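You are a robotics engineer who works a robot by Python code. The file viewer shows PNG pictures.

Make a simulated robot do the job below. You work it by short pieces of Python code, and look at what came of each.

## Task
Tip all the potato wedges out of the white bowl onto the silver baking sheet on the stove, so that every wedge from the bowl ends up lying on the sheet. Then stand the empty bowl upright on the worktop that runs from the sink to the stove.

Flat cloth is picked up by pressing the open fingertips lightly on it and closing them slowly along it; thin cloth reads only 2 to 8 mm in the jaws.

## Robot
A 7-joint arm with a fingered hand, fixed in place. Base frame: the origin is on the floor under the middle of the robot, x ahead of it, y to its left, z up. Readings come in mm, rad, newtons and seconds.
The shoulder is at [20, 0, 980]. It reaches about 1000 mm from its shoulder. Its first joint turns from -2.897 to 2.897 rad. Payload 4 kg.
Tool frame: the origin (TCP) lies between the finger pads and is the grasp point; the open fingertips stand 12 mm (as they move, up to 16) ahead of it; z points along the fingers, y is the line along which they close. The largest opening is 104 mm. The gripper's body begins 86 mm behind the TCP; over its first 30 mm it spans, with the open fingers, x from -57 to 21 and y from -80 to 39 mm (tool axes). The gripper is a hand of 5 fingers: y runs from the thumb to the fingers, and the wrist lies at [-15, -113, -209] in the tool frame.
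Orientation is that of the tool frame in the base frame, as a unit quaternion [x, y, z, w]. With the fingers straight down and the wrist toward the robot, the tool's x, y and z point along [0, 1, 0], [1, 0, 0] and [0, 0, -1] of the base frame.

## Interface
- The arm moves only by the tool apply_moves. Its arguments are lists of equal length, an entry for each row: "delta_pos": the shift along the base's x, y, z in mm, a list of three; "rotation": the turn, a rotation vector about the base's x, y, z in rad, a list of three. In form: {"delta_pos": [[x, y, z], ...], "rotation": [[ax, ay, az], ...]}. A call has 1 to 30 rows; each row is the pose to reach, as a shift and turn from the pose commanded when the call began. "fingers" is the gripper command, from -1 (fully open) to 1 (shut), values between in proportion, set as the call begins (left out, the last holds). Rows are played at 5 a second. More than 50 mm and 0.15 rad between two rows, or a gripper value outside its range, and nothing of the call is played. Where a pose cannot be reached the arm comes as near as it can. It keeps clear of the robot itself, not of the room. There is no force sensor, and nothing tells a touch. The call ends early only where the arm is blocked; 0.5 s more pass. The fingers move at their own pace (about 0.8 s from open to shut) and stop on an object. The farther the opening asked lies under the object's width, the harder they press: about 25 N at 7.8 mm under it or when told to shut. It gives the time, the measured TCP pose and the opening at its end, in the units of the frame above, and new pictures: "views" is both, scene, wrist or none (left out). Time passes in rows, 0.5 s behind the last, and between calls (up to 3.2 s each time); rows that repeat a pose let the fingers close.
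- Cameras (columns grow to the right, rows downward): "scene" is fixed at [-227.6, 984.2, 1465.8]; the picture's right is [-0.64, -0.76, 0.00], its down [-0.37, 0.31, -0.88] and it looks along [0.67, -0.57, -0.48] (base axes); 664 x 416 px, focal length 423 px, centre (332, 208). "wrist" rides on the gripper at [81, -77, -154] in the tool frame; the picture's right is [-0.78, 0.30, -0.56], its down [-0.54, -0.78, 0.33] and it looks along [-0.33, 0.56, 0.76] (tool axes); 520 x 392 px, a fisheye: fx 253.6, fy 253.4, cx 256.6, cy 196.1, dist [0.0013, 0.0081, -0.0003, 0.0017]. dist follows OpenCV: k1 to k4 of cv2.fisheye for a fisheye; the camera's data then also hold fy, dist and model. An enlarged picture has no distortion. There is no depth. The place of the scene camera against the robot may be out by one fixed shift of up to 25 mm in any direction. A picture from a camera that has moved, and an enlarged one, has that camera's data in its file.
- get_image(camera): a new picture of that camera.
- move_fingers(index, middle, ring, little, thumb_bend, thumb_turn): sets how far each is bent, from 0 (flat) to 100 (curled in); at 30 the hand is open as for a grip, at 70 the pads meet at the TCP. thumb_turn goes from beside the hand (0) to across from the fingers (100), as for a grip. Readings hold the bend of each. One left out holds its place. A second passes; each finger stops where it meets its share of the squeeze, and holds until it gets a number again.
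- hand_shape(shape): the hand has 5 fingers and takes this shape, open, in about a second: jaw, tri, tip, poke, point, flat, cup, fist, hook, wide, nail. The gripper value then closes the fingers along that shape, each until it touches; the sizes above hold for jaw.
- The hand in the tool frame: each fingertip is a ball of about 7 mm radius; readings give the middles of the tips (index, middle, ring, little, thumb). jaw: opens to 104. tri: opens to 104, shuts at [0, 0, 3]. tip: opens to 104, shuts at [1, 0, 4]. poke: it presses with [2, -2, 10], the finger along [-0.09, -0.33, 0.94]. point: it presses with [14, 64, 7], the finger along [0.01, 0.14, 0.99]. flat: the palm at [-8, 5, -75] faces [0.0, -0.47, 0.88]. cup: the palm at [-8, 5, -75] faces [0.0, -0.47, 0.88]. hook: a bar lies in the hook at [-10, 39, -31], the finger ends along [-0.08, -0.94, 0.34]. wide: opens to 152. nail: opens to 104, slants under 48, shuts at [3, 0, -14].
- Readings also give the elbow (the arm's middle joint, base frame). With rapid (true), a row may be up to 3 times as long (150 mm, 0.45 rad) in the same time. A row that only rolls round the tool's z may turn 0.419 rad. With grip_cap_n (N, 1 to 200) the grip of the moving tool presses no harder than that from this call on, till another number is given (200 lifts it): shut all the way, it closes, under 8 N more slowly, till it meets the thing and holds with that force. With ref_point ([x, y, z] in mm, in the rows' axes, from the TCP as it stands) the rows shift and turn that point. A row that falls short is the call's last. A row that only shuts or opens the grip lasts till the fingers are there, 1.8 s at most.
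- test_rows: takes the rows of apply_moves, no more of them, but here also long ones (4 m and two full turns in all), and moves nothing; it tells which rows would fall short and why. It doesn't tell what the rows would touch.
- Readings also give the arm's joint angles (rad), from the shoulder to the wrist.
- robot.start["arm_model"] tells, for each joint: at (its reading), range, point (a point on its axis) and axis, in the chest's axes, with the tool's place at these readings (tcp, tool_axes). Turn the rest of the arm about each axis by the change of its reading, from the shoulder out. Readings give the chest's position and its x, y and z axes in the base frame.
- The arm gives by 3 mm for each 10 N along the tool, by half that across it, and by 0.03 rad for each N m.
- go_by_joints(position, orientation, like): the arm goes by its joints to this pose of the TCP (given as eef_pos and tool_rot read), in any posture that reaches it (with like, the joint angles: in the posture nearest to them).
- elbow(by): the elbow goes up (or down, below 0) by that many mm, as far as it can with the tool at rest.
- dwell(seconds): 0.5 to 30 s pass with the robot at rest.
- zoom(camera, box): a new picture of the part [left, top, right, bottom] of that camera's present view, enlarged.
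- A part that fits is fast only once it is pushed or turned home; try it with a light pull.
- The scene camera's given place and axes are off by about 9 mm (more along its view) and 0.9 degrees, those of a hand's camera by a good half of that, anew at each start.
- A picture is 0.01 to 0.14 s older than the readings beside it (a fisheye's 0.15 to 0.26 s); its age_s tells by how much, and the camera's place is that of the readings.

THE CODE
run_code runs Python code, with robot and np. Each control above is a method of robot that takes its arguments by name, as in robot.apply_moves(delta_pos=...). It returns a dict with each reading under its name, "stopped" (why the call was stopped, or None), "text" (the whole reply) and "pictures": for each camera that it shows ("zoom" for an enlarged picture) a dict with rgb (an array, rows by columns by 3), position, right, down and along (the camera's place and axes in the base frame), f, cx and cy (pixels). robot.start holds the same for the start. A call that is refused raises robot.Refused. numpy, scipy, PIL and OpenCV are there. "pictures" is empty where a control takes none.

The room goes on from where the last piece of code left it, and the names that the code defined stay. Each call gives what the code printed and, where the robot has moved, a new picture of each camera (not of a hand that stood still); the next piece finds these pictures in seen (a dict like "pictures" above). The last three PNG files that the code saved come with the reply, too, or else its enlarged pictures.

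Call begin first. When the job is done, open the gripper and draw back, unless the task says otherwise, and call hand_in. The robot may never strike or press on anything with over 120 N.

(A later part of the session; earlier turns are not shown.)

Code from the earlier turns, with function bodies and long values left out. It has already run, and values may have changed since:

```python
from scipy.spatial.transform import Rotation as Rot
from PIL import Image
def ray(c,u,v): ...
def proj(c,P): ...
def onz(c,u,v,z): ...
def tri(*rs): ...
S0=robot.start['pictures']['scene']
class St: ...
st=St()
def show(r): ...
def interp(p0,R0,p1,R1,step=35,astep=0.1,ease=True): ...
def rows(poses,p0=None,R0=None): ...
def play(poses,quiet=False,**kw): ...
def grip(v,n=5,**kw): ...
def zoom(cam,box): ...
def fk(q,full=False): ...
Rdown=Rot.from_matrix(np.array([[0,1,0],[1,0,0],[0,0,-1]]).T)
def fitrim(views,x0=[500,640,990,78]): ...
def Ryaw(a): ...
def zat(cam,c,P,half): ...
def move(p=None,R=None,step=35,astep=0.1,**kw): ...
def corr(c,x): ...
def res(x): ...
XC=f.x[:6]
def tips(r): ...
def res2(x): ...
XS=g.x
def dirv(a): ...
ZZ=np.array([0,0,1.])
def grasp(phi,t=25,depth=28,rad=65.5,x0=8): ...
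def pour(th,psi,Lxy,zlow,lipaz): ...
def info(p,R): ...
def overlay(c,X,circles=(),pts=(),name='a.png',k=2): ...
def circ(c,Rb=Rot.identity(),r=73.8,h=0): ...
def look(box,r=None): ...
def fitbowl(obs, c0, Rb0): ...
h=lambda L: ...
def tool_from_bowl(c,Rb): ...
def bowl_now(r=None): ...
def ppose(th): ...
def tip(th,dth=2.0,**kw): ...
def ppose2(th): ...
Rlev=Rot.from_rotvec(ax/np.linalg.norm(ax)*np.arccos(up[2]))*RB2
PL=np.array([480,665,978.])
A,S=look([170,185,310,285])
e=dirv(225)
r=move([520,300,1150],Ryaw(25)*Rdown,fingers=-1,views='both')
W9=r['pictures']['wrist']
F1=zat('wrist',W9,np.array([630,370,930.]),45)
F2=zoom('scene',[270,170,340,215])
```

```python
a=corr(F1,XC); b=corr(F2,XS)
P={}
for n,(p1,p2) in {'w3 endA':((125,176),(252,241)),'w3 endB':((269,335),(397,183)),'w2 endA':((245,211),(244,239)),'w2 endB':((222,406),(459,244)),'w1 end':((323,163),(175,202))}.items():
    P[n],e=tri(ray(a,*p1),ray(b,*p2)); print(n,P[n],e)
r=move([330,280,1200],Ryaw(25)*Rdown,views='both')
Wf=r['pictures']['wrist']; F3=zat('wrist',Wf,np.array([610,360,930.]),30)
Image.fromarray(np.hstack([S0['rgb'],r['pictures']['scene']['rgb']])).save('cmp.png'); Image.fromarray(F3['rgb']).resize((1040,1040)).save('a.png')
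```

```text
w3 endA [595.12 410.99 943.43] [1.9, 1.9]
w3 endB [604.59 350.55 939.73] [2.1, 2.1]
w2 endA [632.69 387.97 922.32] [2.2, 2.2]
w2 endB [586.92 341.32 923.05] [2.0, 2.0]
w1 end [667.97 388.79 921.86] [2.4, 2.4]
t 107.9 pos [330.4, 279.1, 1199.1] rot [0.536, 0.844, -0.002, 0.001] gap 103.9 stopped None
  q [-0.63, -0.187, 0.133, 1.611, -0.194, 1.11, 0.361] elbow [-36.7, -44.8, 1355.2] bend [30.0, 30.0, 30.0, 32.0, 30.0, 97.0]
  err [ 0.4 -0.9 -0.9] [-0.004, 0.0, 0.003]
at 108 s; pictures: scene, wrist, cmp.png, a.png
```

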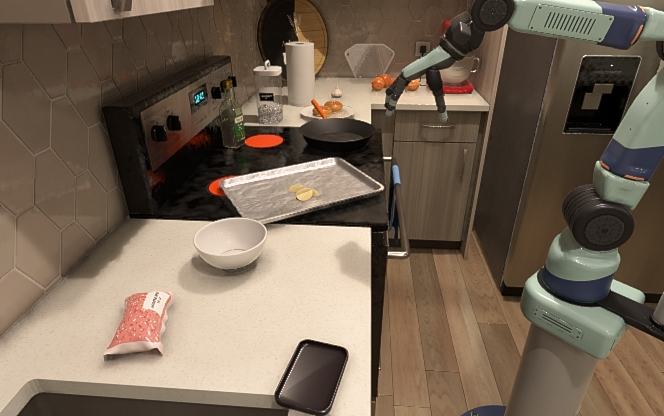

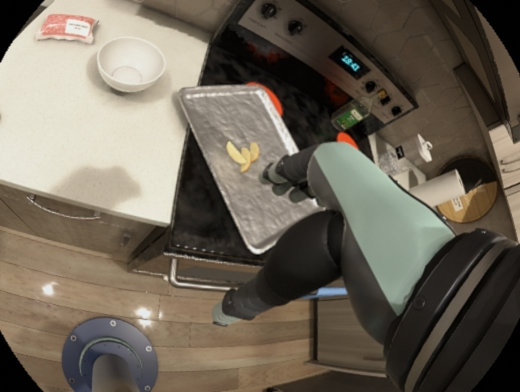

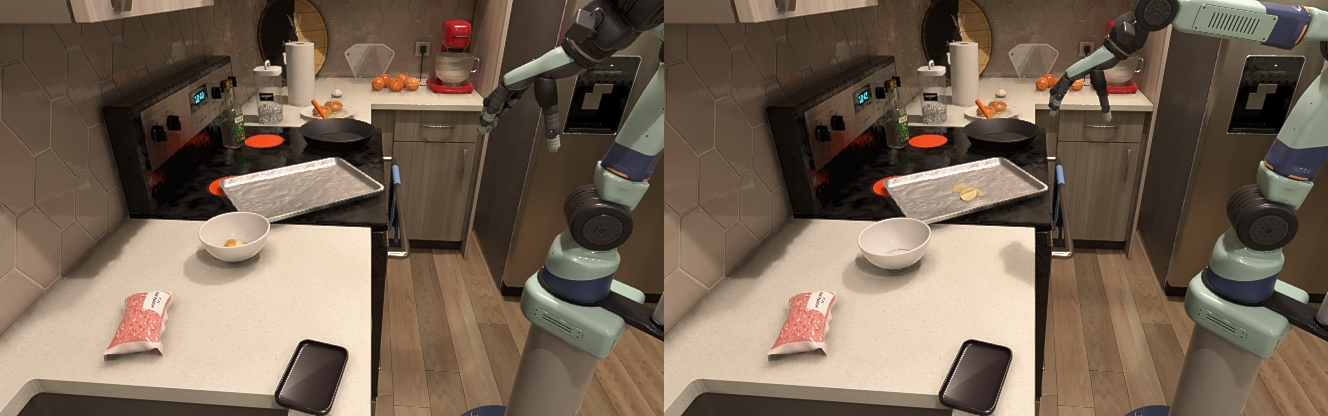

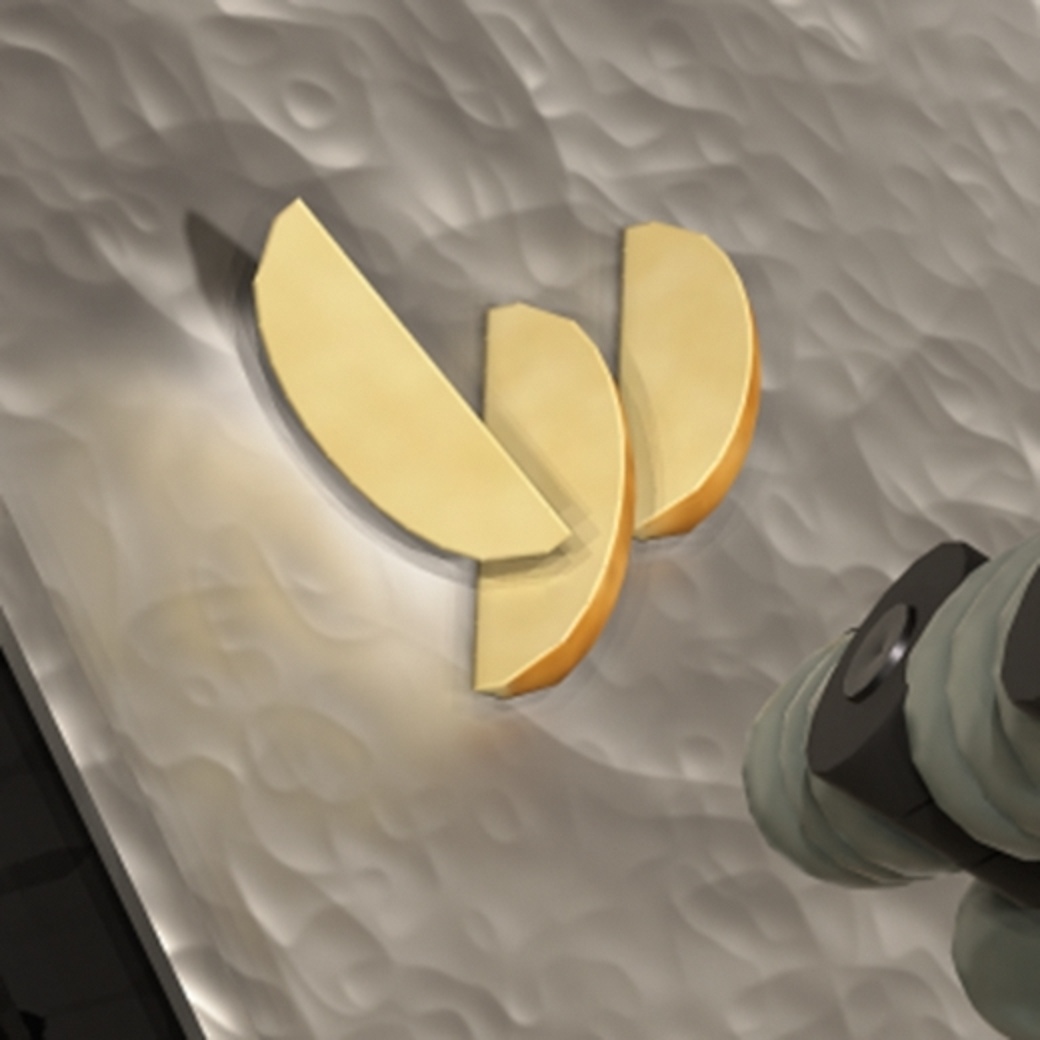

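Request:
hand_in()

```text
Handed in.
```

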